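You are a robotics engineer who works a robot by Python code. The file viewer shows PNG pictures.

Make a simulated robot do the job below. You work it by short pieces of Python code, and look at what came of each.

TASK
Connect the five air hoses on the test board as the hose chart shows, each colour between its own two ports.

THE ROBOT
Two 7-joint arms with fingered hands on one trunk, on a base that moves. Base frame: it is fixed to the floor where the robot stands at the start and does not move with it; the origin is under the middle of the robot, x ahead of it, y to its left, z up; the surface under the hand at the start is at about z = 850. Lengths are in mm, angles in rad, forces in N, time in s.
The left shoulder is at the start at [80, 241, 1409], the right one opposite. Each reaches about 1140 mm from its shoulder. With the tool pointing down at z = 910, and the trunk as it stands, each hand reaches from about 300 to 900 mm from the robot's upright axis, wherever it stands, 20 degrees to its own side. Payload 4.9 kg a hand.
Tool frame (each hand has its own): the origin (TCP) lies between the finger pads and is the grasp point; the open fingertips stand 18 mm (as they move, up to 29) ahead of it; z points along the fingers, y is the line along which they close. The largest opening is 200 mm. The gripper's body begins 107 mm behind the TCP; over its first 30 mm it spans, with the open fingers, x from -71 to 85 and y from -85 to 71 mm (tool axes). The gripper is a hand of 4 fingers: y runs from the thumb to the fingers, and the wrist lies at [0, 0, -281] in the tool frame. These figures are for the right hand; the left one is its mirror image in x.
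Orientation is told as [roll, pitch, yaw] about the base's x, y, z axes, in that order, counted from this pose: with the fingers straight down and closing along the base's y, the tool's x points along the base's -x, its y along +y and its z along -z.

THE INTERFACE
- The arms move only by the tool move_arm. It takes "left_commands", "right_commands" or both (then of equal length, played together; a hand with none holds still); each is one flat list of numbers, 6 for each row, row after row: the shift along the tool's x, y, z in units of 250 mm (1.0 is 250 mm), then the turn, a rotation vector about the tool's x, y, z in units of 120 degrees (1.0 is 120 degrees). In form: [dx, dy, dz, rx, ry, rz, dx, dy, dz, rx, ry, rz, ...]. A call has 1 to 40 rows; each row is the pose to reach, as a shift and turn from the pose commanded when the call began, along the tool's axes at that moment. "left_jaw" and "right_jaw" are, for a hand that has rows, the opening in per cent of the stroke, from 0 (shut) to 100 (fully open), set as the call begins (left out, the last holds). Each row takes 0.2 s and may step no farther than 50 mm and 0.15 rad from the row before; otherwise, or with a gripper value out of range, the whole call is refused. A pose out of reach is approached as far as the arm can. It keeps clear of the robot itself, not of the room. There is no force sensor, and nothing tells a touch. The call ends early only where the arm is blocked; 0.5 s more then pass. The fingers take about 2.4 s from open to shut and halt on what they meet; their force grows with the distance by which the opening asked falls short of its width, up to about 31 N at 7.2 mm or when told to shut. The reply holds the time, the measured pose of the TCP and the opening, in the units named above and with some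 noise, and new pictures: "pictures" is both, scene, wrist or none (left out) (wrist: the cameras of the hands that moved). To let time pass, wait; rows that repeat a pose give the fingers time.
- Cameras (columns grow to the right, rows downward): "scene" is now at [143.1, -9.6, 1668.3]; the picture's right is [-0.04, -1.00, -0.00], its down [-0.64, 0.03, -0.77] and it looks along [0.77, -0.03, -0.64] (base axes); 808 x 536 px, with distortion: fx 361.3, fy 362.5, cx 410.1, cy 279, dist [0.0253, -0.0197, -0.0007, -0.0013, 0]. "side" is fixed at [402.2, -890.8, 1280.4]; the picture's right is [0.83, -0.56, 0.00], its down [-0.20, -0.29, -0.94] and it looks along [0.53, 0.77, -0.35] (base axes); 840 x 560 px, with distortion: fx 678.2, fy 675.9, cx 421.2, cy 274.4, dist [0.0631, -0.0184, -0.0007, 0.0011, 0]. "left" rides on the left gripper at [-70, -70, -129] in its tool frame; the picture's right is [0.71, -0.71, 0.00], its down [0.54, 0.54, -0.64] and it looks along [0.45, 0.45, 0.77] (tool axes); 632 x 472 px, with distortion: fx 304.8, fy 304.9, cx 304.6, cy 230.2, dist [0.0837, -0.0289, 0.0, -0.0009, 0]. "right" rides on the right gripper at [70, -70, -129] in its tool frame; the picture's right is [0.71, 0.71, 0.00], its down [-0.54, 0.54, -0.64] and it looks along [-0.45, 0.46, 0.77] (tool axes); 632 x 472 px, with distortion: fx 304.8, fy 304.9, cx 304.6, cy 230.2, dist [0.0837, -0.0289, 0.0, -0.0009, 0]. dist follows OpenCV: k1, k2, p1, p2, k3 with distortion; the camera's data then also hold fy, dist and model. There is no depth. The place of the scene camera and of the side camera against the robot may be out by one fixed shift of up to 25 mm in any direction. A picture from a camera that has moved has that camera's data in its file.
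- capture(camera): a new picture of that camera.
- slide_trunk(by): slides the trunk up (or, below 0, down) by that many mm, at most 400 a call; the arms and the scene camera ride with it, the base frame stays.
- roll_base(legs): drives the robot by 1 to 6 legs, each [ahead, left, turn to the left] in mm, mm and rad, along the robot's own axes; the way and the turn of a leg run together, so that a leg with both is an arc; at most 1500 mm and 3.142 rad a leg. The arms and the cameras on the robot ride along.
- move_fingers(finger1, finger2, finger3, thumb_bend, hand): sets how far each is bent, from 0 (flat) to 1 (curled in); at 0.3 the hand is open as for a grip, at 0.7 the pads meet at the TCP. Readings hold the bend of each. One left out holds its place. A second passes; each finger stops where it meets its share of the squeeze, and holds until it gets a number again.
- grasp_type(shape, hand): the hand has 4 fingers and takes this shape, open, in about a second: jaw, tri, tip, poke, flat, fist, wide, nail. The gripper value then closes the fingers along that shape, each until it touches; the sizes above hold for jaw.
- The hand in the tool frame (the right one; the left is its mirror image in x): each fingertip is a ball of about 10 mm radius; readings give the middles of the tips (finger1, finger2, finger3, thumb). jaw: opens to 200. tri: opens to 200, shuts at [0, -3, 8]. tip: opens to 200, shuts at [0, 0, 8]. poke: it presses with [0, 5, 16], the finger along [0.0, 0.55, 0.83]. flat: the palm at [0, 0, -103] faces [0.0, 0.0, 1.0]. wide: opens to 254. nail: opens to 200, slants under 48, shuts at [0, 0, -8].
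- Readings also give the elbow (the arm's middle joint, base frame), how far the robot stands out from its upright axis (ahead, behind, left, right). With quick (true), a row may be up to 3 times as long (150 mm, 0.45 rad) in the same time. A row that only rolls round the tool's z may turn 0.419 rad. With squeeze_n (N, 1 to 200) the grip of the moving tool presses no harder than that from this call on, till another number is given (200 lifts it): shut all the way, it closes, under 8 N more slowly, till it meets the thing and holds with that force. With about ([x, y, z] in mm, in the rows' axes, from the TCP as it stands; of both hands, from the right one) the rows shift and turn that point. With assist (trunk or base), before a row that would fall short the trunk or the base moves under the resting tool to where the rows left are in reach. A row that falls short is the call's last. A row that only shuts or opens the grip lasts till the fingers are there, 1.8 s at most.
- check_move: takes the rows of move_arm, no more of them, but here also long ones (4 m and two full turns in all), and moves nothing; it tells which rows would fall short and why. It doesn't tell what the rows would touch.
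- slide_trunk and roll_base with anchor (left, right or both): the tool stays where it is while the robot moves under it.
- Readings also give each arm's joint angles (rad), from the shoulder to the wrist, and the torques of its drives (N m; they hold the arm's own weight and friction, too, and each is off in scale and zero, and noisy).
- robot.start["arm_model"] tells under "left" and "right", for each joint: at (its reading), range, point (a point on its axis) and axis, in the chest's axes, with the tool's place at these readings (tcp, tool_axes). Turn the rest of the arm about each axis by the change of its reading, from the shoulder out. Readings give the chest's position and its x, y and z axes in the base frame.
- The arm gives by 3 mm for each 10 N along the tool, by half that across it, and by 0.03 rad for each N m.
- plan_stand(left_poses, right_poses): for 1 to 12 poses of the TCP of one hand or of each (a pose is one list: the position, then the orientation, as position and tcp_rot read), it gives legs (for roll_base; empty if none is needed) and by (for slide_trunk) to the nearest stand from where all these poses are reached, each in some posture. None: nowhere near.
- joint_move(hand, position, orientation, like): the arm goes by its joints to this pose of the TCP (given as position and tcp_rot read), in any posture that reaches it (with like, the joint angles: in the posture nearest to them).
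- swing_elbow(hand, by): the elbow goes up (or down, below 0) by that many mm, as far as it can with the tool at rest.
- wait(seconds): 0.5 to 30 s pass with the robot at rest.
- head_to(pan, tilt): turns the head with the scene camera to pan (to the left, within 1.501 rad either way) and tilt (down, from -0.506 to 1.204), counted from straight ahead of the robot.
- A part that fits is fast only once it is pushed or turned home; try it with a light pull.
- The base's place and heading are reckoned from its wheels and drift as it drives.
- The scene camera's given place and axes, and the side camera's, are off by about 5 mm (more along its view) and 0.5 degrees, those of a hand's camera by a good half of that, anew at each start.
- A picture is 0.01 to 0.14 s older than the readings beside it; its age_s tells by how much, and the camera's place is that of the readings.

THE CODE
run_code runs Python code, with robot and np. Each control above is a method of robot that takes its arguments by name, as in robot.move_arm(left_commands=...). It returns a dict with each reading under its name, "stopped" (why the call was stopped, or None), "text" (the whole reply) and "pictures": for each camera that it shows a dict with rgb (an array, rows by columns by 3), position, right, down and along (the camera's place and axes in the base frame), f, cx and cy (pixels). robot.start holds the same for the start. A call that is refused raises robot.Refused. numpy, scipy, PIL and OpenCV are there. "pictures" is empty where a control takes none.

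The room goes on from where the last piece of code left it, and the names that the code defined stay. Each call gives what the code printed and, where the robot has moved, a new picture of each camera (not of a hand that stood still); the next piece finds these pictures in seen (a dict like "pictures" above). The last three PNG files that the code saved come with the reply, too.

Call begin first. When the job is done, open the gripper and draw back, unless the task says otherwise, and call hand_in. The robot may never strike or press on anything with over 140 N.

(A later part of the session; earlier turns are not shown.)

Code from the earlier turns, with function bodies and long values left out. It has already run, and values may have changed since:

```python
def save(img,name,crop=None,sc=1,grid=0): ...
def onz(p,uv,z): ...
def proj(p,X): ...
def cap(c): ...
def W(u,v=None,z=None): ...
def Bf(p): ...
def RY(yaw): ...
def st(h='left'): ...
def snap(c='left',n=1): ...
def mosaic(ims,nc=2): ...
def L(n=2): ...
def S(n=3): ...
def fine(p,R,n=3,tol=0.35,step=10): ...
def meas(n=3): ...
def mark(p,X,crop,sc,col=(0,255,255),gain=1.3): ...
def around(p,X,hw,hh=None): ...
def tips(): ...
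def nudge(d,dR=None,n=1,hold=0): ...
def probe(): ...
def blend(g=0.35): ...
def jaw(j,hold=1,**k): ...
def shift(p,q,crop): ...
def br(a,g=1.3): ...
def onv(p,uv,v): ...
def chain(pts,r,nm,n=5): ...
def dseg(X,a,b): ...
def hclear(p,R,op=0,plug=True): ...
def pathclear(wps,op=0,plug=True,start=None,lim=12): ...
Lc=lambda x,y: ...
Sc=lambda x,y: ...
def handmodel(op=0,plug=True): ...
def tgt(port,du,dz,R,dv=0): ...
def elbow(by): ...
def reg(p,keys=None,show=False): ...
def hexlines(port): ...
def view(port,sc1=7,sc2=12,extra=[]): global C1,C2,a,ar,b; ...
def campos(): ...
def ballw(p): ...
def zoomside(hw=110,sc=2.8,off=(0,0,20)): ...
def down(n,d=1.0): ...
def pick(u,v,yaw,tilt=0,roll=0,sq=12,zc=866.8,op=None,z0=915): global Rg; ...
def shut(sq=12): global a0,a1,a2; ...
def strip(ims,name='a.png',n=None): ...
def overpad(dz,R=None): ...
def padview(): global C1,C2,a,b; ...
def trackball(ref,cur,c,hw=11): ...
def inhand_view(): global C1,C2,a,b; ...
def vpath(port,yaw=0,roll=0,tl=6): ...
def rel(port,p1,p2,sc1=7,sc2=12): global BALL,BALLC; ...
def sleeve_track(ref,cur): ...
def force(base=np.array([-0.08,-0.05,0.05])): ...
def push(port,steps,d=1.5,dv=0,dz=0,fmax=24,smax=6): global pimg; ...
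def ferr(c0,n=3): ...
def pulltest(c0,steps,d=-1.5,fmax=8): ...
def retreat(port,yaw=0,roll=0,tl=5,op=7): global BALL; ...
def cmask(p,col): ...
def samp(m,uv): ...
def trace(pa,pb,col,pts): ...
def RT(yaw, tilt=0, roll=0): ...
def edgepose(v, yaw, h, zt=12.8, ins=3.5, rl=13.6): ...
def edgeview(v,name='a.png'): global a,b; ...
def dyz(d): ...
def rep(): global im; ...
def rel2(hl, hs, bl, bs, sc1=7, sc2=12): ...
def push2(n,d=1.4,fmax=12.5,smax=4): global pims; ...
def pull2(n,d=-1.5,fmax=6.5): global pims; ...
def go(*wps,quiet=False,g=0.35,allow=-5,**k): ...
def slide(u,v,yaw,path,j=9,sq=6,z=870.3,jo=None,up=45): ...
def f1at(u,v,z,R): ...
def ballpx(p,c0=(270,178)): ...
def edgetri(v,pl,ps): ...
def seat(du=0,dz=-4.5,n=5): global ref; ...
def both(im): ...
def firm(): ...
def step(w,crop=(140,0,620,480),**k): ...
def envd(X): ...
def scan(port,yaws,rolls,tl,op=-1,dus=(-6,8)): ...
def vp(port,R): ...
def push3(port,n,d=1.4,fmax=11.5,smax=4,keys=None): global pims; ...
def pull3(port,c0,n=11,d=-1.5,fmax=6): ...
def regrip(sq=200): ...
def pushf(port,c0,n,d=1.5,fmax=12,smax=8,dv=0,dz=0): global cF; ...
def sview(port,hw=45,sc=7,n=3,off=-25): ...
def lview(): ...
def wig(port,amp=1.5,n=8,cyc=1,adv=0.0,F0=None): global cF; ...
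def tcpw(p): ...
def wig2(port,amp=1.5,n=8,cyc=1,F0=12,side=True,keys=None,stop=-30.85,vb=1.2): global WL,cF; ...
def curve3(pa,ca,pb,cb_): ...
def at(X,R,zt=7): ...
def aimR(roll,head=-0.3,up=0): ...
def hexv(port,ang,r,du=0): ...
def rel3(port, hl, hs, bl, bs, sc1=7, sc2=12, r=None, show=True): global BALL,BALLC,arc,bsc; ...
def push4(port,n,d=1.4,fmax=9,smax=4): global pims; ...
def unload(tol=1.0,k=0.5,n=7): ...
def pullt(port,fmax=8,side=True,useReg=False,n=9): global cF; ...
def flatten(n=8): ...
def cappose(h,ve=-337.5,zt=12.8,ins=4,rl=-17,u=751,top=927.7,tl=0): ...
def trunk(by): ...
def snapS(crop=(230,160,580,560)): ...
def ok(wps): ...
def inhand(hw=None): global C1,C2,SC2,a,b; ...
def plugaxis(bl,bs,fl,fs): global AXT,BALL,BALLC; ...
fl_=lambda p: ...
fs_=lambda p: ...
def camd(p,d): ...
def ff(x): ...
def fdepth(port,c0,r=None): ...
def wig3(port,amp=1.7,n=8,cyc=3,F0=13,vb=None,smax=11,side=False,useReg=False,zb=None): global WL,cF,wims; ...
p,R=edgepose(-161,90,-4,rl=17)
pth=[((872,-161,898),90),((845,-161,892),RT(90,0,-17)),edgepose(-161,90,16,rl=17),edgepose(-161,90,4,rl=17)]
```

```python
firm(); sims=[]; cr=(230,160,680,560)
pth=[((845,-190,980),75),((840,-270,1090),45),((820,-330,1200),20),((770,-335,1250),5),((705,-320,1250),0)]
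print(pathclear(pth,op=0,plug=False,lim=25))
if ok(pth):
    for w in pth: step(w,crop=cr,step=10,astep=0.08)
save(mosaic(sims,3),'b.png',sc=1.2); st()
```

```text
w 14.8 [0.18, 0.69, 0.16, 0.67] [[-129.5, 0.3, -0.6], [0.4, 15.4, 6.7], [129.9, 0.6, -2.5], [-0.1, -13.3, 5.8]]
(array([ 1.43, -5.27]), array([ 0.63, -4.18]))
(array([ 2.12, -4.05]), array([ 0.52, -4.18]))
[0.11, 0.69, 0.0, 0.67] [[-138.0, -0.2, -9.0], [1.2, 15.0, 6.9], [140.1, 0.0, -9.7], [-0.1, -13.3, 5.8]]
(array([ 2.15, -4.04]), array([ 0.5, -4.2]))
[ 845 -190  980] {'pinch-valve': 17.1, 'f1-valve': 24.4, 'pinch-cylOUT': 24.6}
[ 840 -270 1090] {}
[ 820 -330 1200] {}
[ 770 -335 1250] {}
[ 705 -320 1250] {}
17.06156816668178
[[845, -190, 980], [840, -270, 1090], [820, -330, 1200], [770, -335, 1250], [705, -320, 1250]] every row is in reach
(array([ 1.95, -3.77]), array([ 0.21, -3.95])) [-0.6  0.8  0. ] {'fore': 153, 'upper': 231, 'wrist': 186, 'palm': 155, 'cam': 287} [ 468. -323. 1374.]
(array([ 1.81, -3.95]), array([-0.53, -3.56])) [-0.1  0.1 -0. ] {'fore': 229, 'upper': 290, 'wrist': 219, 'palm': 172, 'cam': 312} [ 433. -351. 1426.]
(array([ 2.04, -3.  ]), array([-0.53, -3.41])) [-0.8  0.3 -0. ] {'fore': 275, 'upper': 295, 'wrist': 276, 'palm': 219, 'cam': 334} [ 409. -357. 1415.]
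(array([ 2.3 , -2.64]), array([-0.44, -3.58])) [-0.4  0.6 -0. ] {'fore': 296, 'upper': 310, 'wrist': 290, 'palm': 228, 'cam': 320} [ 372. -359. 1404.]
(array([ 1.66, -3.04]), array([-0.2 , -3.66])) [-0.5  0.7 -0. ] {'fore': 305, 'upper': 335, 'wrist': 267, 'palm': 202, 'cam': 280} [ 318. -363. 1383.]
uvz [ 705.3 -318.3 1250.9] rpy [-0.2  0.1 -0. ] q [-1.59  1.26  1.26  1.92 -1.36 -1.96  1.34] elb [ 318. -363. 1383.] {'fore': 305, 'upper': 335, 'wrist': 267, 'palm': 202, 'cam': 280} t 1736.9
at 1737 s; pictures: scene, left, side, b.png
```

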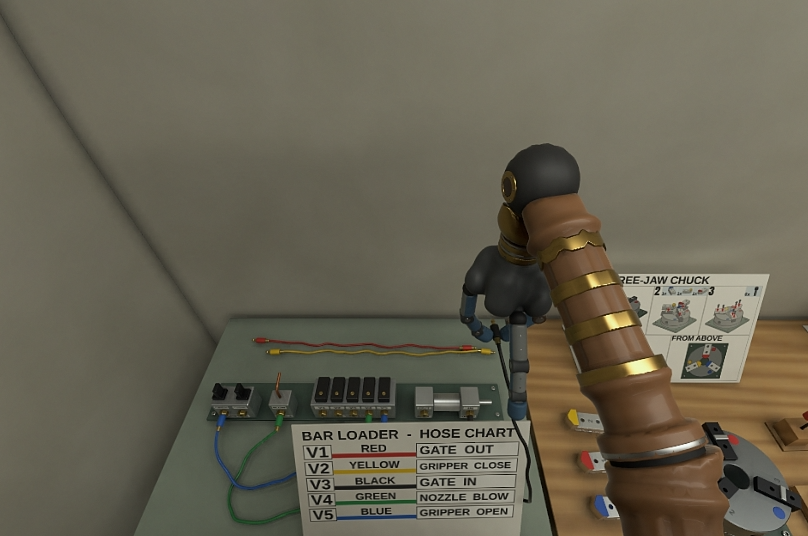

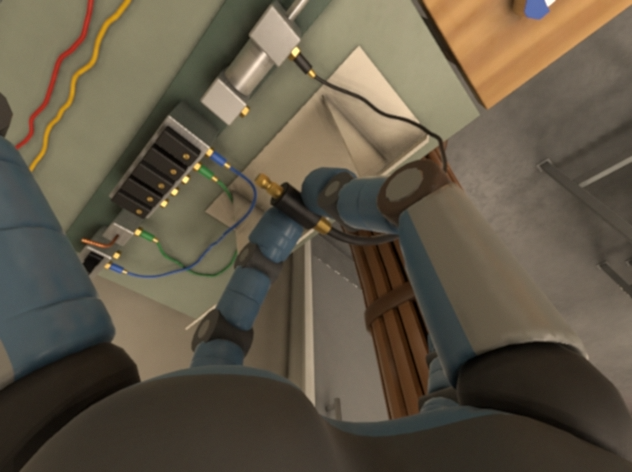

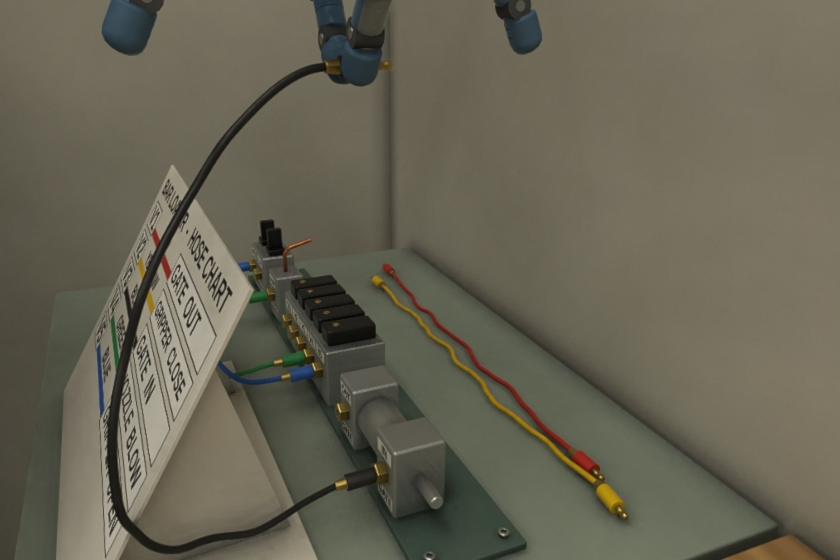

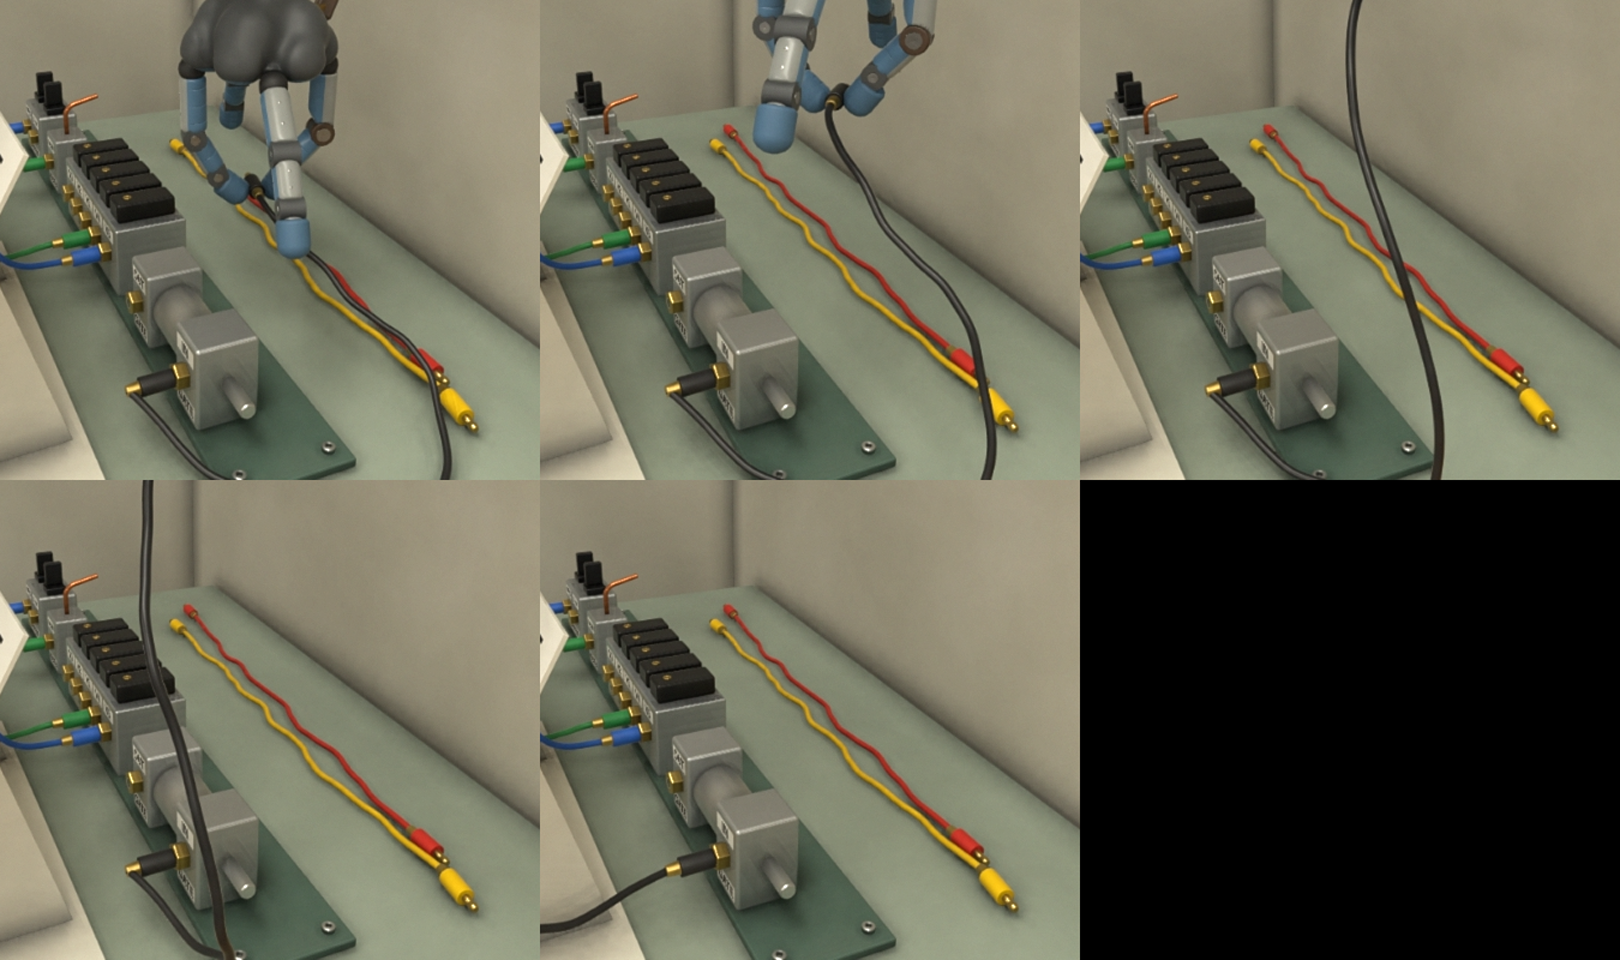

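```python
sims=[]; cr=(80,60,600,560)
pth=[((770,-320,1255),20),((830,-290,1260),50),((840,-180,1260),70),((820,-60,1255),80),((790,40,1240),80)]
print(pathclear(pth,op=0,plug=False,lim=25))
if ok(pth):
    for w in pth: step(w,crop=cr,step=10,astep=0.08)
save(mosaic(sims,3),'b.png',sc=1.05); st()
```

```text
[ 770 -320 1255] {}
[ 830 -290 1260] {}
[ 840 -180 1260] {}
[ 820  -60 1255] {}
[ 790   40 1240] {}
89.17875832746483
[[770, -320, 1255], [830, -290, 1260], [840, -180, 1260], [820, -60, 1255], [790, 40, 1240]] every row is in reach
(array([ 1.6 , -3.63]), array([-0.41, -3.42])) [0.7 0.1 0. ] {'fore': 296, 'upper': 305, 'wrist': 297, 'palm': 234, 'cam': 335} [ 378. -361. 1400.]
(array([ 1.59, -3.77]), array([-0.41, -3.46])) [ 0.4 -0.2  0. ] {'fore': 302, 'upper': 300, 'wrist': 330, 'palm': 270, 'cam': 386} [ 431. -352. 1434.]
(array([ 1.57, -3.93]), array([ 0.05, -3.56])) [-0.3  0.6 -0. ] {'fore': 326, 'upper': 320, 'wrist': 338, 'palm': 279, 'cam': 389} [ 465. -342. 1475.]
(array([ 1.26, -5.42]), array([ 0.18, -3.6 ])) [ 0.2  1.8 -0. ] {'fore': 331, 'upper': 320, 'wrist': 320, 'palm': 260, 'cam': 362} [ 505. -322. 1490.]
(array([ 1.42, -5.5 ]), array([-0.28, -3.73])) [ 0.4  1.3 -0. ] {'fore': 315, 'upper': 300, 'wrist': 292, 'palm': 231, 'cam': 336} [ 553. -296. 1477.]
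uvz [ 789.6   40.  1238.9] rpy [ 0.1  0.2 80. ] q [-1.03  1.48  1.5   2.1  -1.53 -1.69  1.9 ] elb [ 553. -296. 1477.] {'fore': 315, 'upper': 300, 'wrist': 292, 'palm': 231, 'cam': 336} t 1750.4
at 1750 s; pictures: scene, left, side, b.png
```

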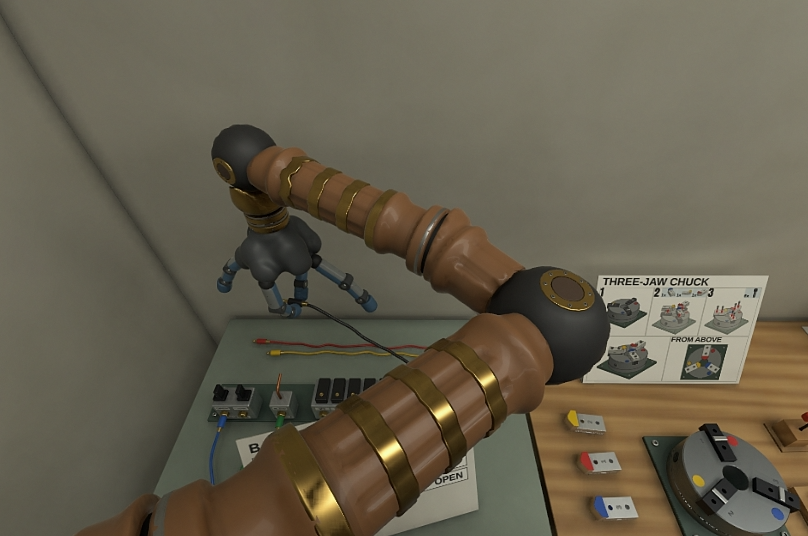

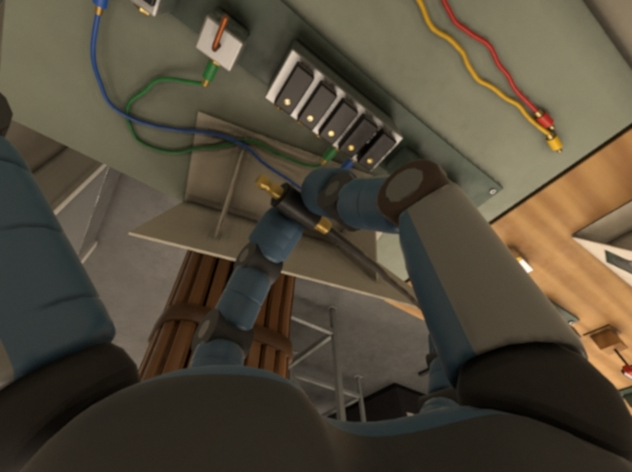

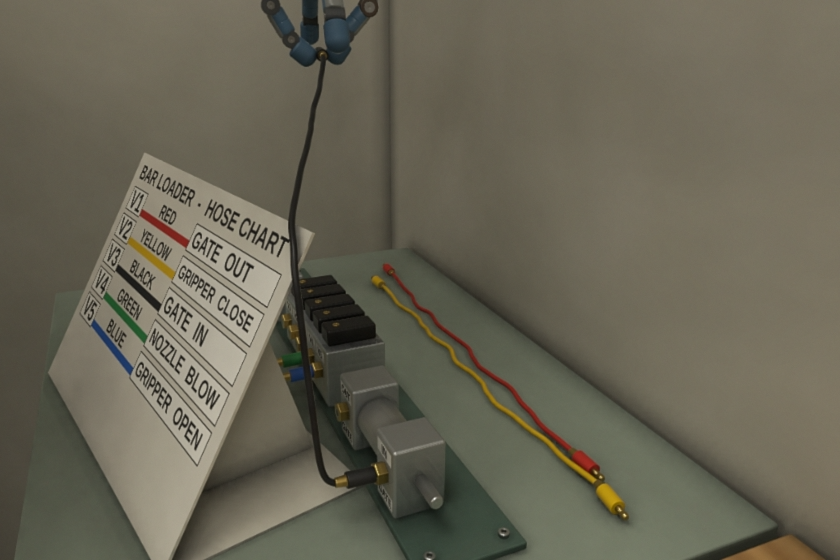

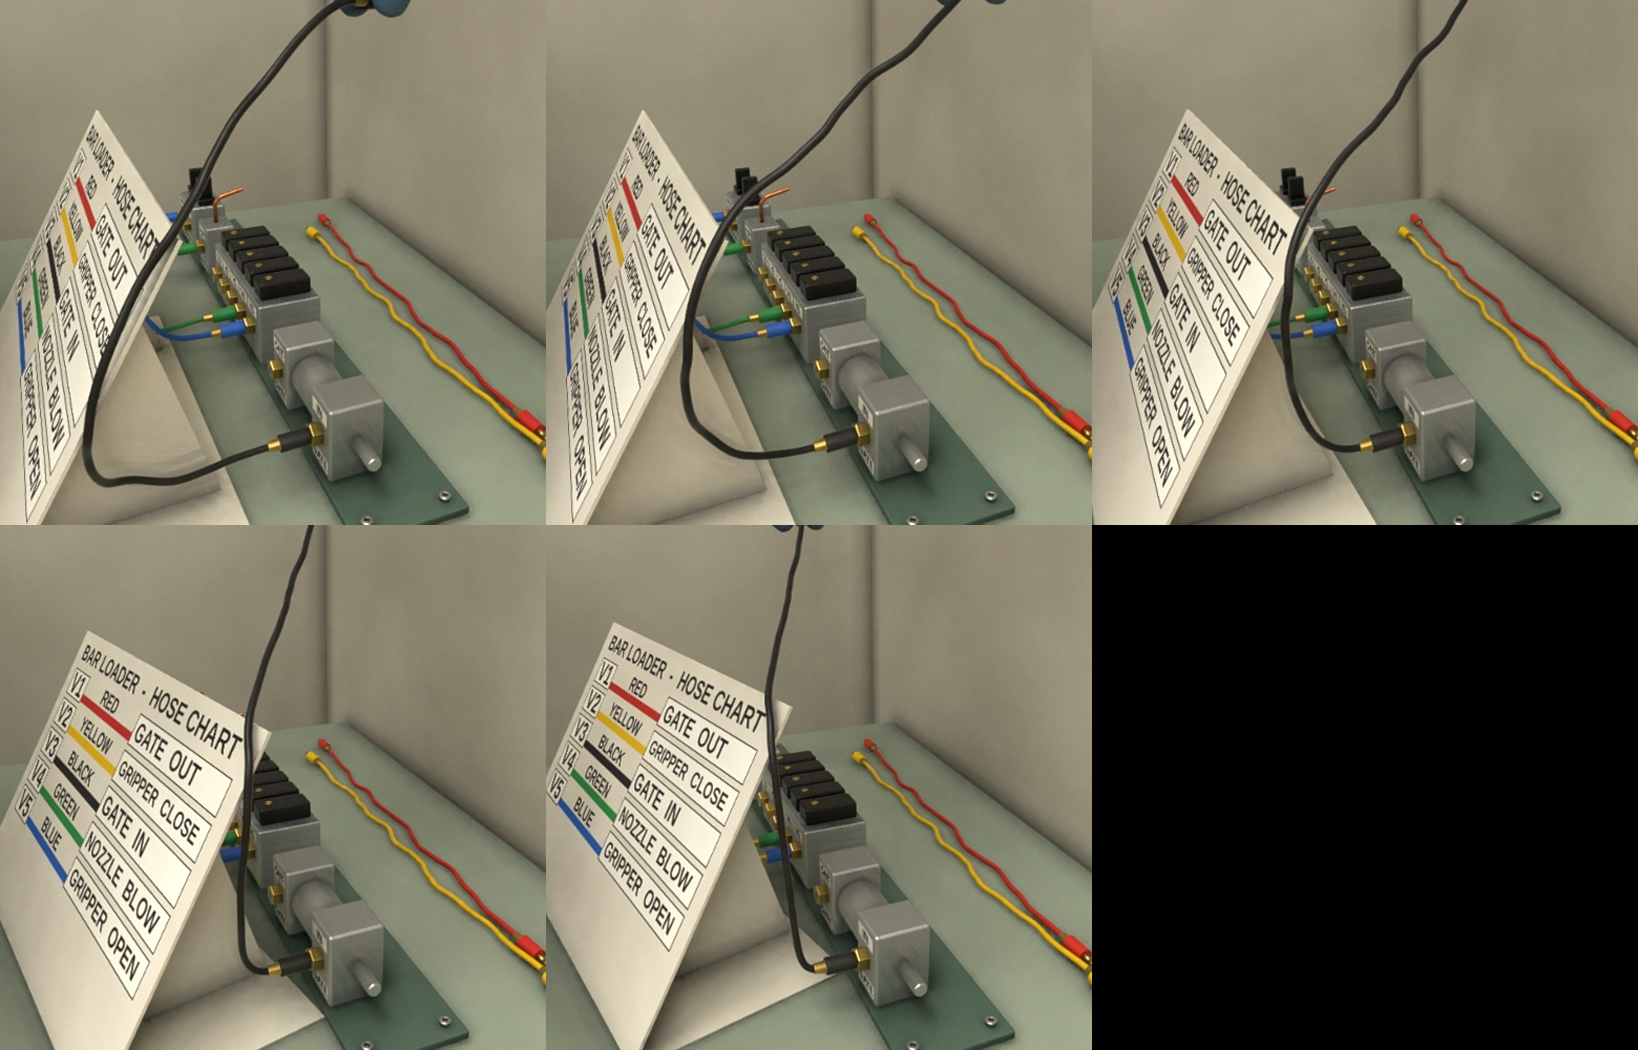

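```python
s=S(4); l=L(2); sn=cap('scene') if 'cap' in globals() else None
for nm,px,z in (('TL',(145,153),1116),('TR',(314,233),1116),('BL',(49,373),852),('baseR',(358,487),853)): print(nm,Bf(onz(s,px,z)).round())
for nm,px,z in (('TL',(129,234),1116),('baseL',(199,112),853),('BL',(184,203),853)): print('left',nm,Bf(onz(l,px,z)).round())
print('orig',proj(s,W(619,37,1116)).round(),proj(s,W(619,-383,1116)).round(),proj(s,W(469,37,852)).round())
save(mark(s,[],(0,100,460,560),2.4,gain=1.4),'a.png'); save(mark(l,[],(60,40,480,360),2.8,gain=1.4),'b.png')
```

```text
TL [ 584.  125. 1116.]
TR [ 684. -283. 1116.]
BL [434.  99. 852.]
baseR [ 714. -277.  853.]
left TL [ 585.  124. 1116.]
left baseL [624. 133. 853.]
left BL [434.  88. 853.]
orig [183. 164.] [257. 288.] [ 80. 390.]
at 1750 s; pictures: a.png, b.png
```

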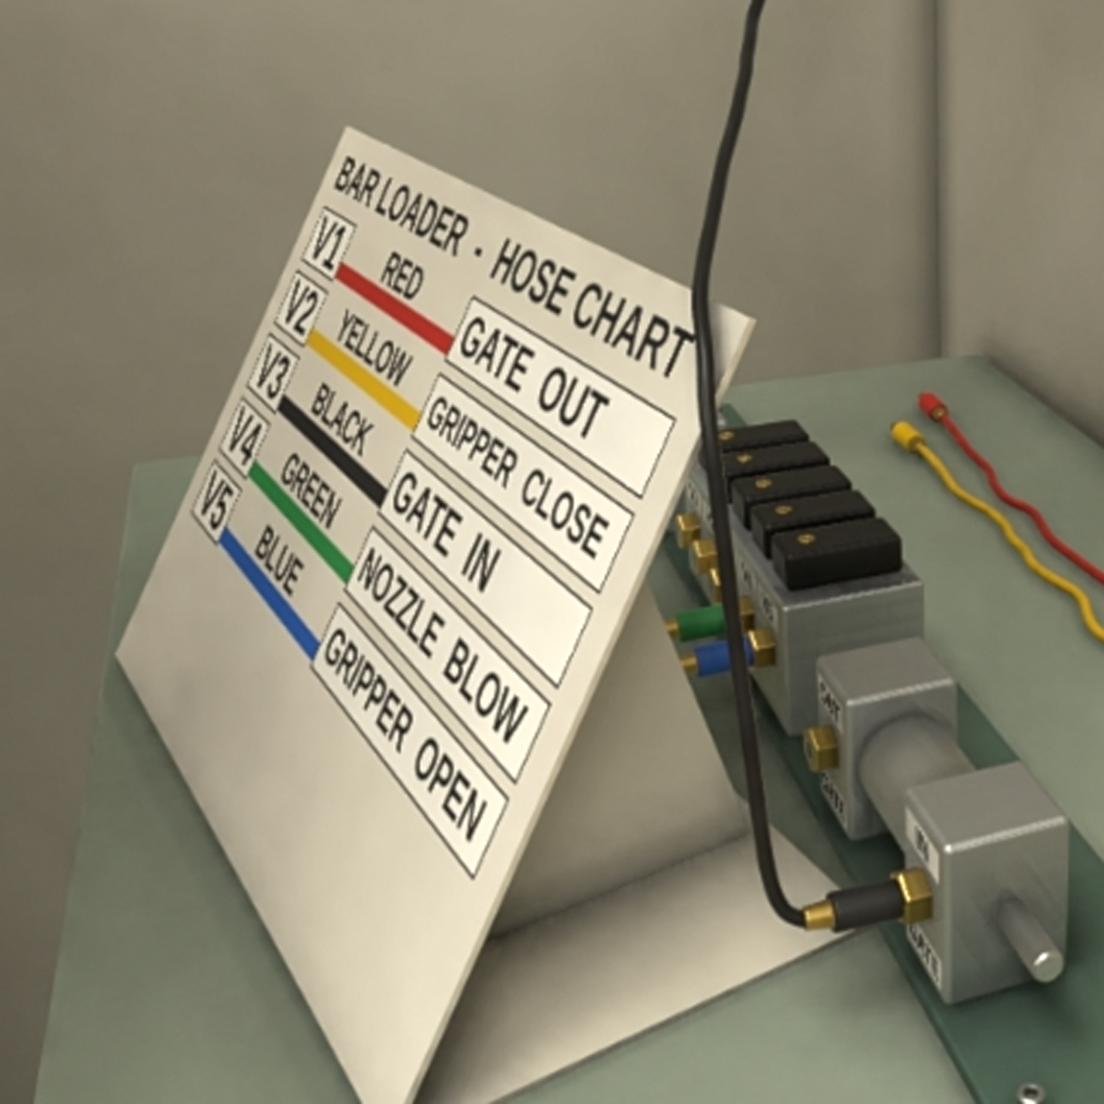

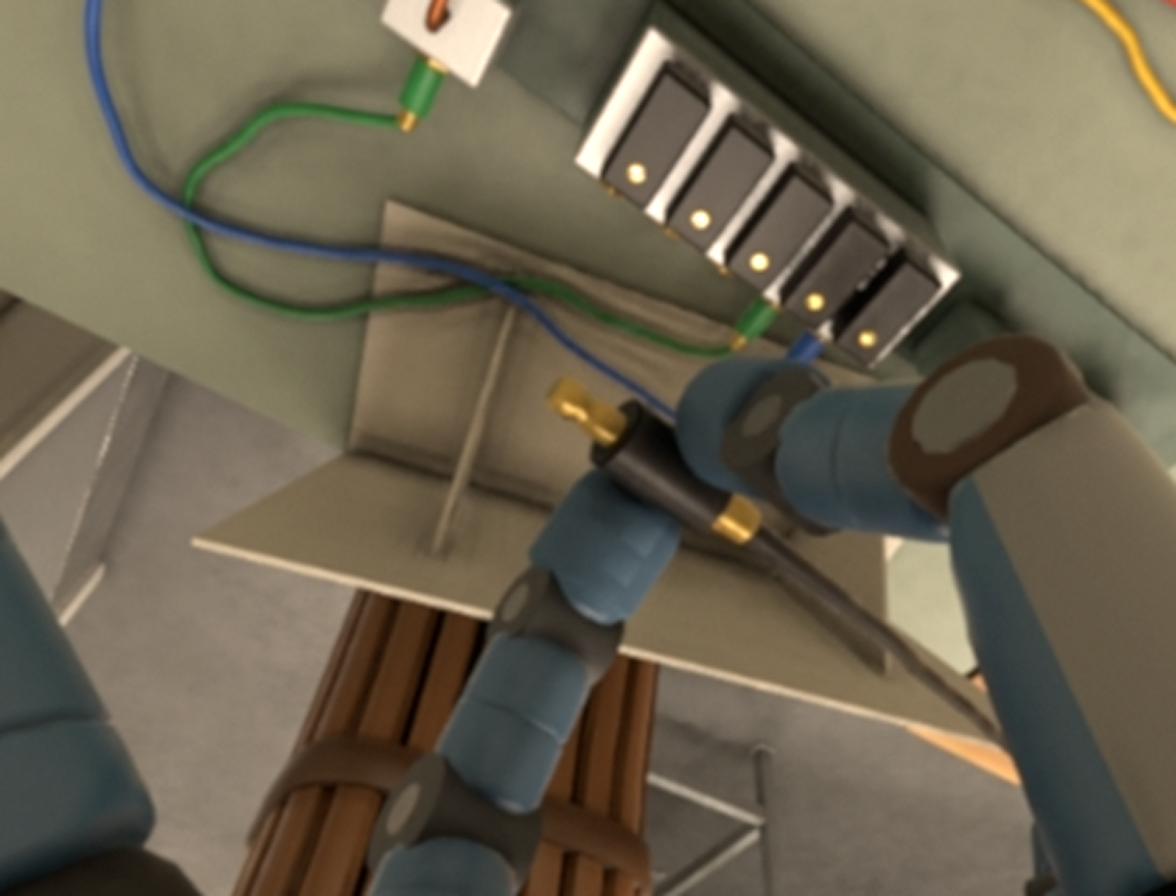

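```python
CH0=[Bf(onz(s,px,1116)) for px in ((172,165),(252,293))]; print('original top corners',np.round(CH0))
sims=[]; cr=(40,60,600,560)
pth=[((800,-60,1250),80),((810,-180,1265),70),((800,-300,1275),60),((800,-400,1275),55),((880,-400,1275),55)]
if ok(pth):
    for w in pth: step(w,crop=cr,step=10,astep=0.08)
save(mosaic(sims,3),'b.png',sc=1.0); st()
```

```text
original top corners [[ 607.   37. 1116.]
 [ 614. -389. 1116.]]
[[800, -60, 1250], [810, -180, 1265], [800, -300, 1275], [800, -400, 1275], [880, -400, 1275]] every row is in reach
(array([ 1.81, -3.87]), array([ 0.13, -3.56])) [-0.5  0.5 -0. ] {'fore': 329, 'upper': 320, 'wrist': 306, 'palm': 245, 'cam': 345} [ 489. -332. 1486.]
(array([ 1.77, -3.7 ]), array([ 0.2 , -3.61])) [ 0.2 -0.5  0. ] {'fore': 346, 'upper': 349, 'wrist': 324, 'palm': 263, 'cam': 368} [ 437. -355. 1493.]
(array([ 1.27, -4.32]), array([-0.06, -3.33])) [0.4 0.2 0. ] {'fore': 304, 'upper': 301, 'wrist': 328, 'palm': 266, 'cam': 374} [ 408. -357. 1424.]
(array([ 1.69, -3.9 ]), array([-0.82, -2.99])) [ 0.3  0.1 -0. ] {'fore': 307, 'upper': 306, 'wrist': 327, 'palm': 265, 'cam': 373} [ 403. -357. 1427.]
(array([ 1.57, -4.21]), array([-1.42, -3.  ])) [0.5 0.2 0. ] {'fore': 329, 'upper': 320, 'wrist': 373, 'palm': 315, 'cam': 434} [ 471. -341. 1475.]
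uvz [ 878.9 -398.3 1274.3] rpy [-0.1  0.1 55.2] q [-1.24  1.46  1.3   1.24 -1.37 -1.78  2.56] elb [ 471. -341. 1475.] {'fore': 329, 'upper': 320, 'wrist': 373, 'palm': 315, 'cam': 434} t 1765.8
at 1766 s; pictures: scene, left, side, b.png
```

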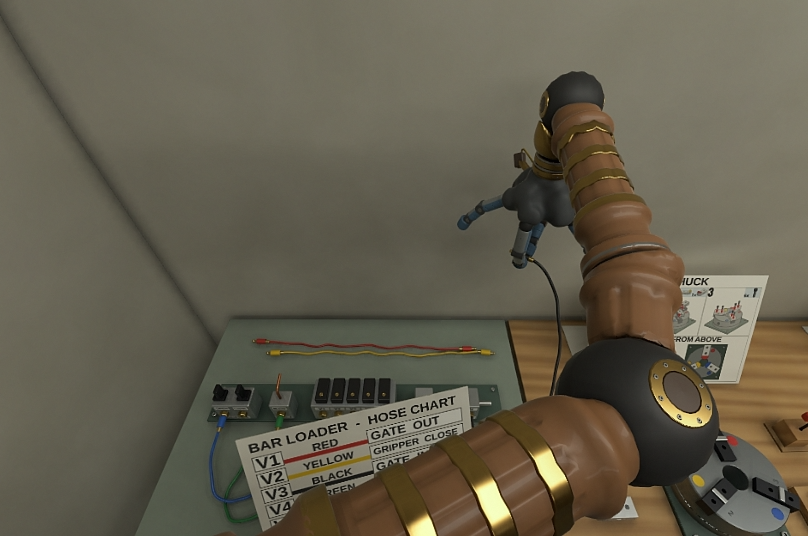

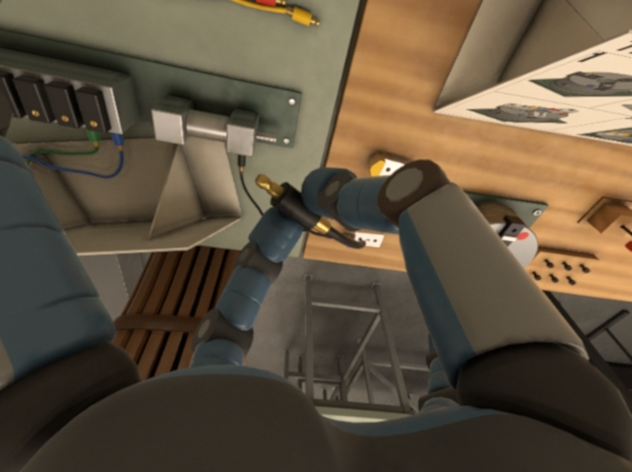

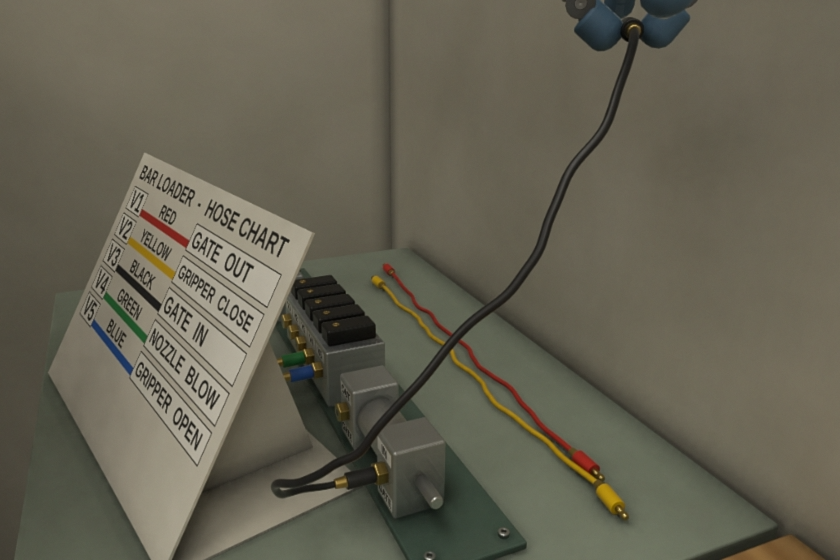

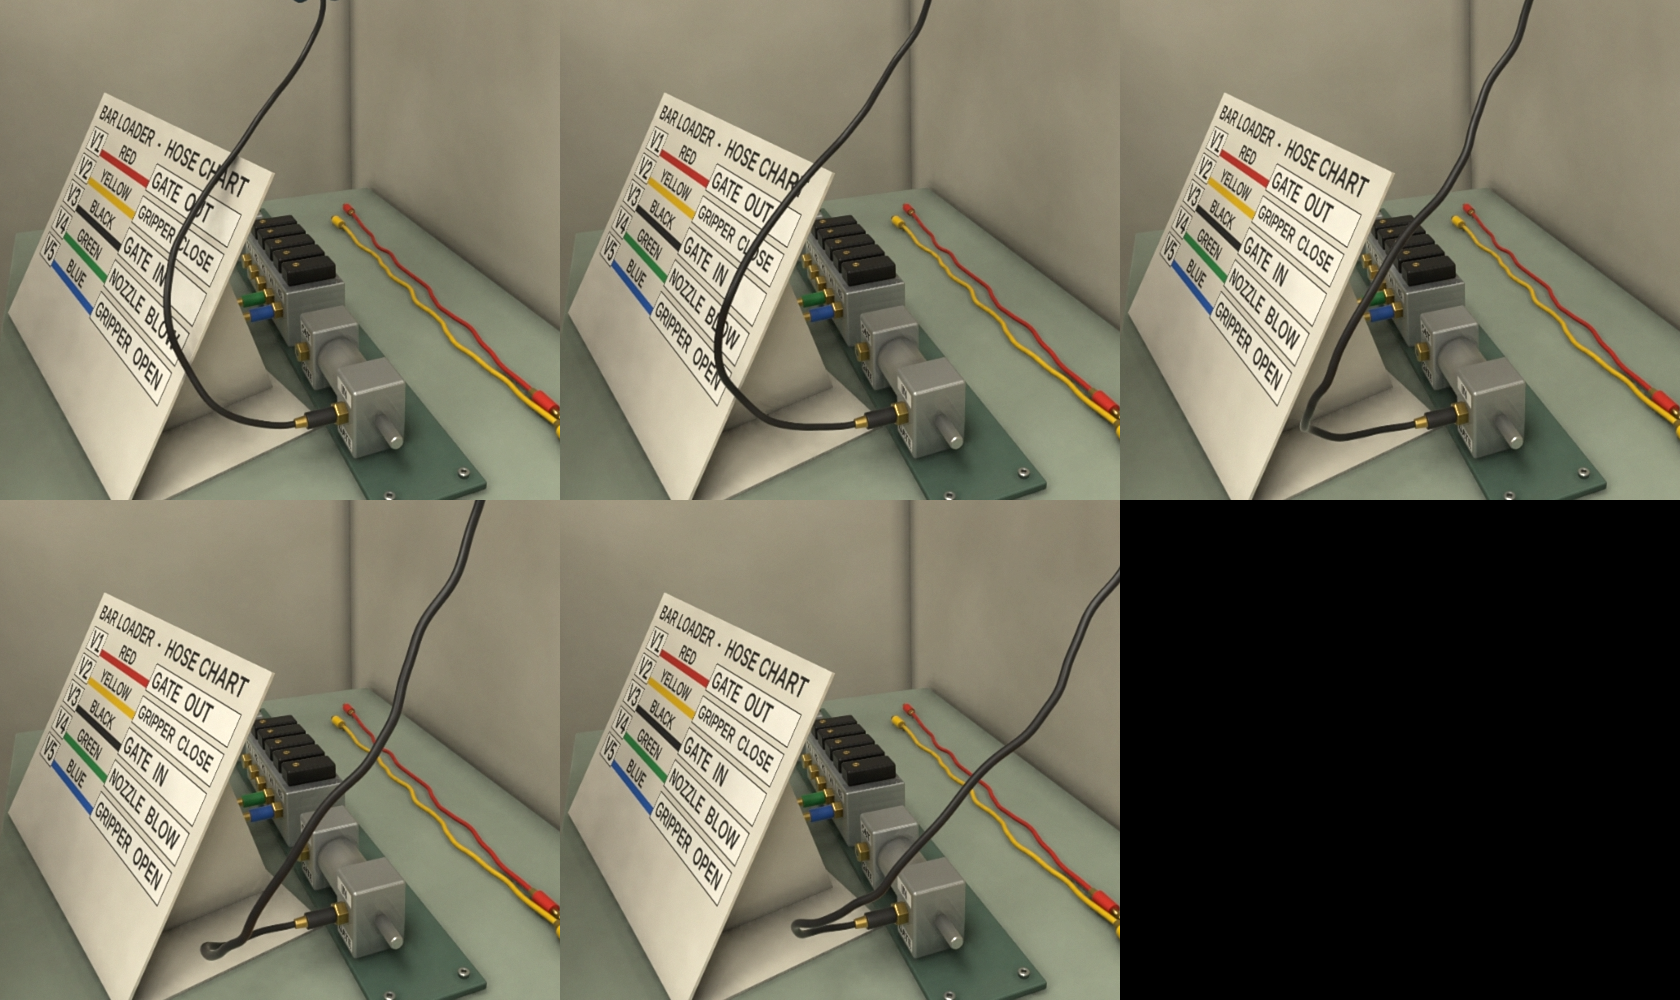

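```python
sims=[]; cr=(200,160,700,560)
pth=[((900,-380,1170),62),((895,-330,1070),72),((885,-250,980),85),((876,-185,915),90)]
print(pathclear(pth,op=0,plug=False,lim=25))
if ok(pth):
    for w in pth: step(w,crop=cr,step=10,astep=0.08)
save(mosaic(sims,2),'b.png',sc=1.3); st()
```

```text
[ 900 -380 1170] {}
[ 895 -330 1070] {}
[ 885 -250  980] {}
[ 876 -185  915] {}
25.216144170993857
[[900, -380, 1170], [895, -330, 1070], [885, -250, 980], [876, -185, 915]] every row is in reach
(array([ 1.57, -4.58]), array([-1.7 , -3.06])) [ 0.6  0.3 -0. ] {'fore': 263, 'upper': 266, 'wrist': 314, 'palm': 263, 'cam': 393} [ 483. -325. 1424.]
(array([ 1.41, -4.92]), array([ 0.27, -3.58])) [ 0.7  0.7 -0. ] {'fore': 195, 'upper': 220, 'wrist': 260, 'palm': 217, 'cam': 350} [ 477. -313. 1370.]
(array([ 1.33, -4.94]), array([ 0.32, -3.5 ])) [0.2 1.  0. ] {'fore': 131, 'upper': 181, 'wrist': 228, 'palm': 196, 'cam': 319} [ 475. -294. 1317.]
(array([ 1.69, -4.41]), array([ 0.44, -3.64])) [ 0.1  0.2 -0. ] {'fore': 84, 'upper': 152, 'wrist': 216, 'palm': 196, 'cam': 311} [ 478. -268. 1286.]
uvz [ 875.8 -185.9  916.9] rpy [-0.1 -0.1 89.9] q [-1.17  1.04  1.66  1.4  -1.05 -1.4   2.83] elb [ 478. -268. 1286.] {'fore': 84, 'upper': 152, 'wrist': 216, 'palm': 196, 'cam': 311} t 1777.9
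at 1778 s; pictures: scene, left, side, b.png
```

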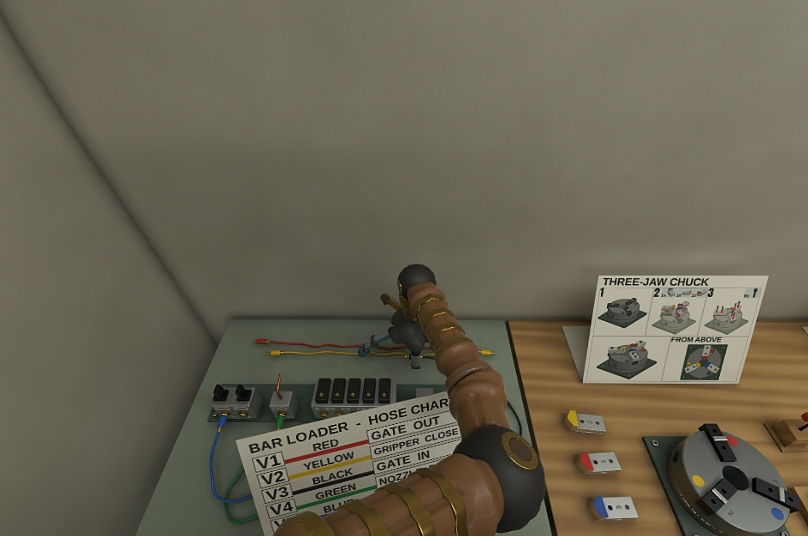

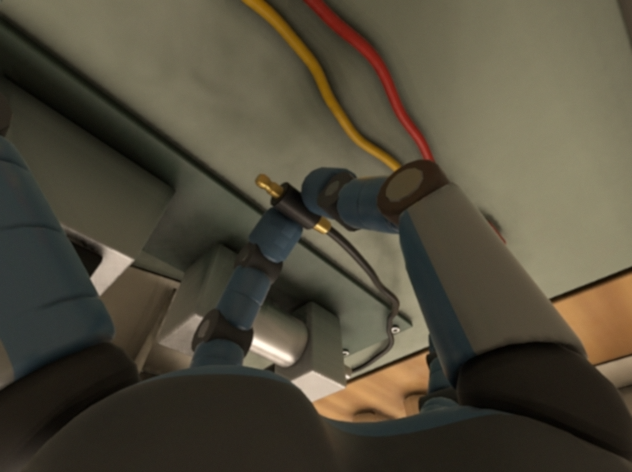

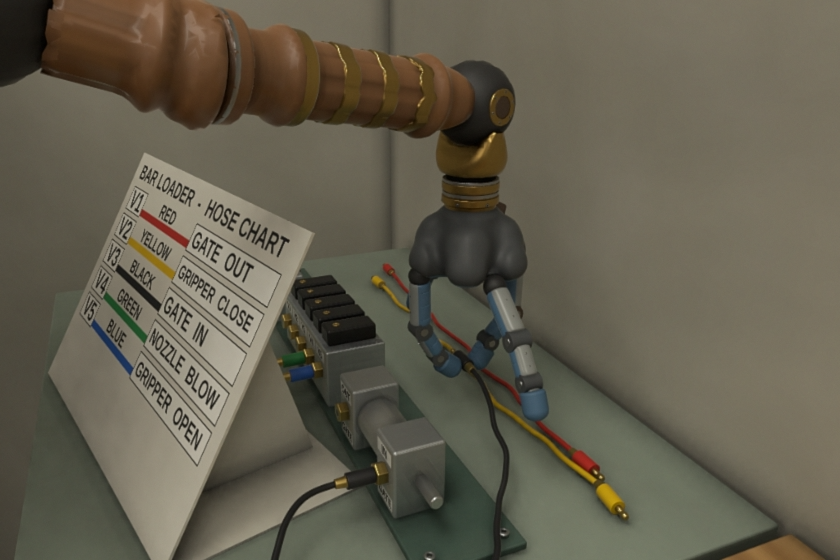

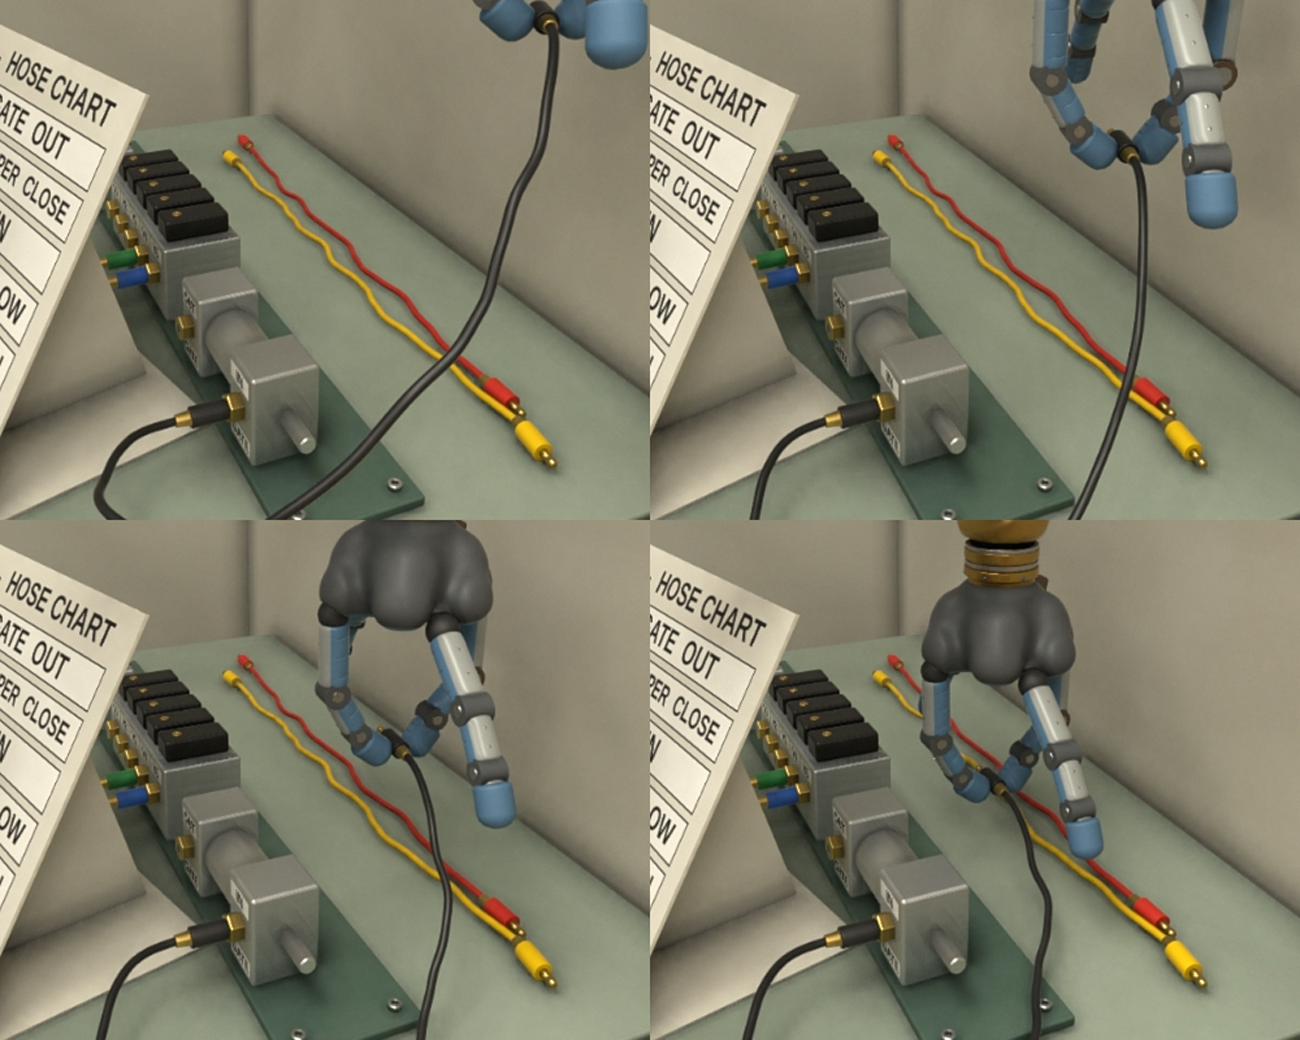

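```python
import inspect
names=[n for n,v in list(globals().items()) if callable(v) and getattr(v,'__module__',None) in ('__main__',None,__name__) and not n.startswith('_')]
elbow(90)
s=S(2); save(s,'s.png',sc=1.5)
save(snap('scene',1),'c.png',sc=1.5)
```

```text
uvz [ 876.2 -186.1  917. ] rpy [-0.2 -0.1 89.9] q [-1.1   1.29  1.96  1.4  -1.33 -1.15  2.72] elb [ 513. -296. 1374.] {'fore': 134, 'upper': 209, 'wrist': 216, 'palm': 197, 'cam': 311} t 1779.2
at 1779 s; pictures: scene, side, s.png, c.png
```

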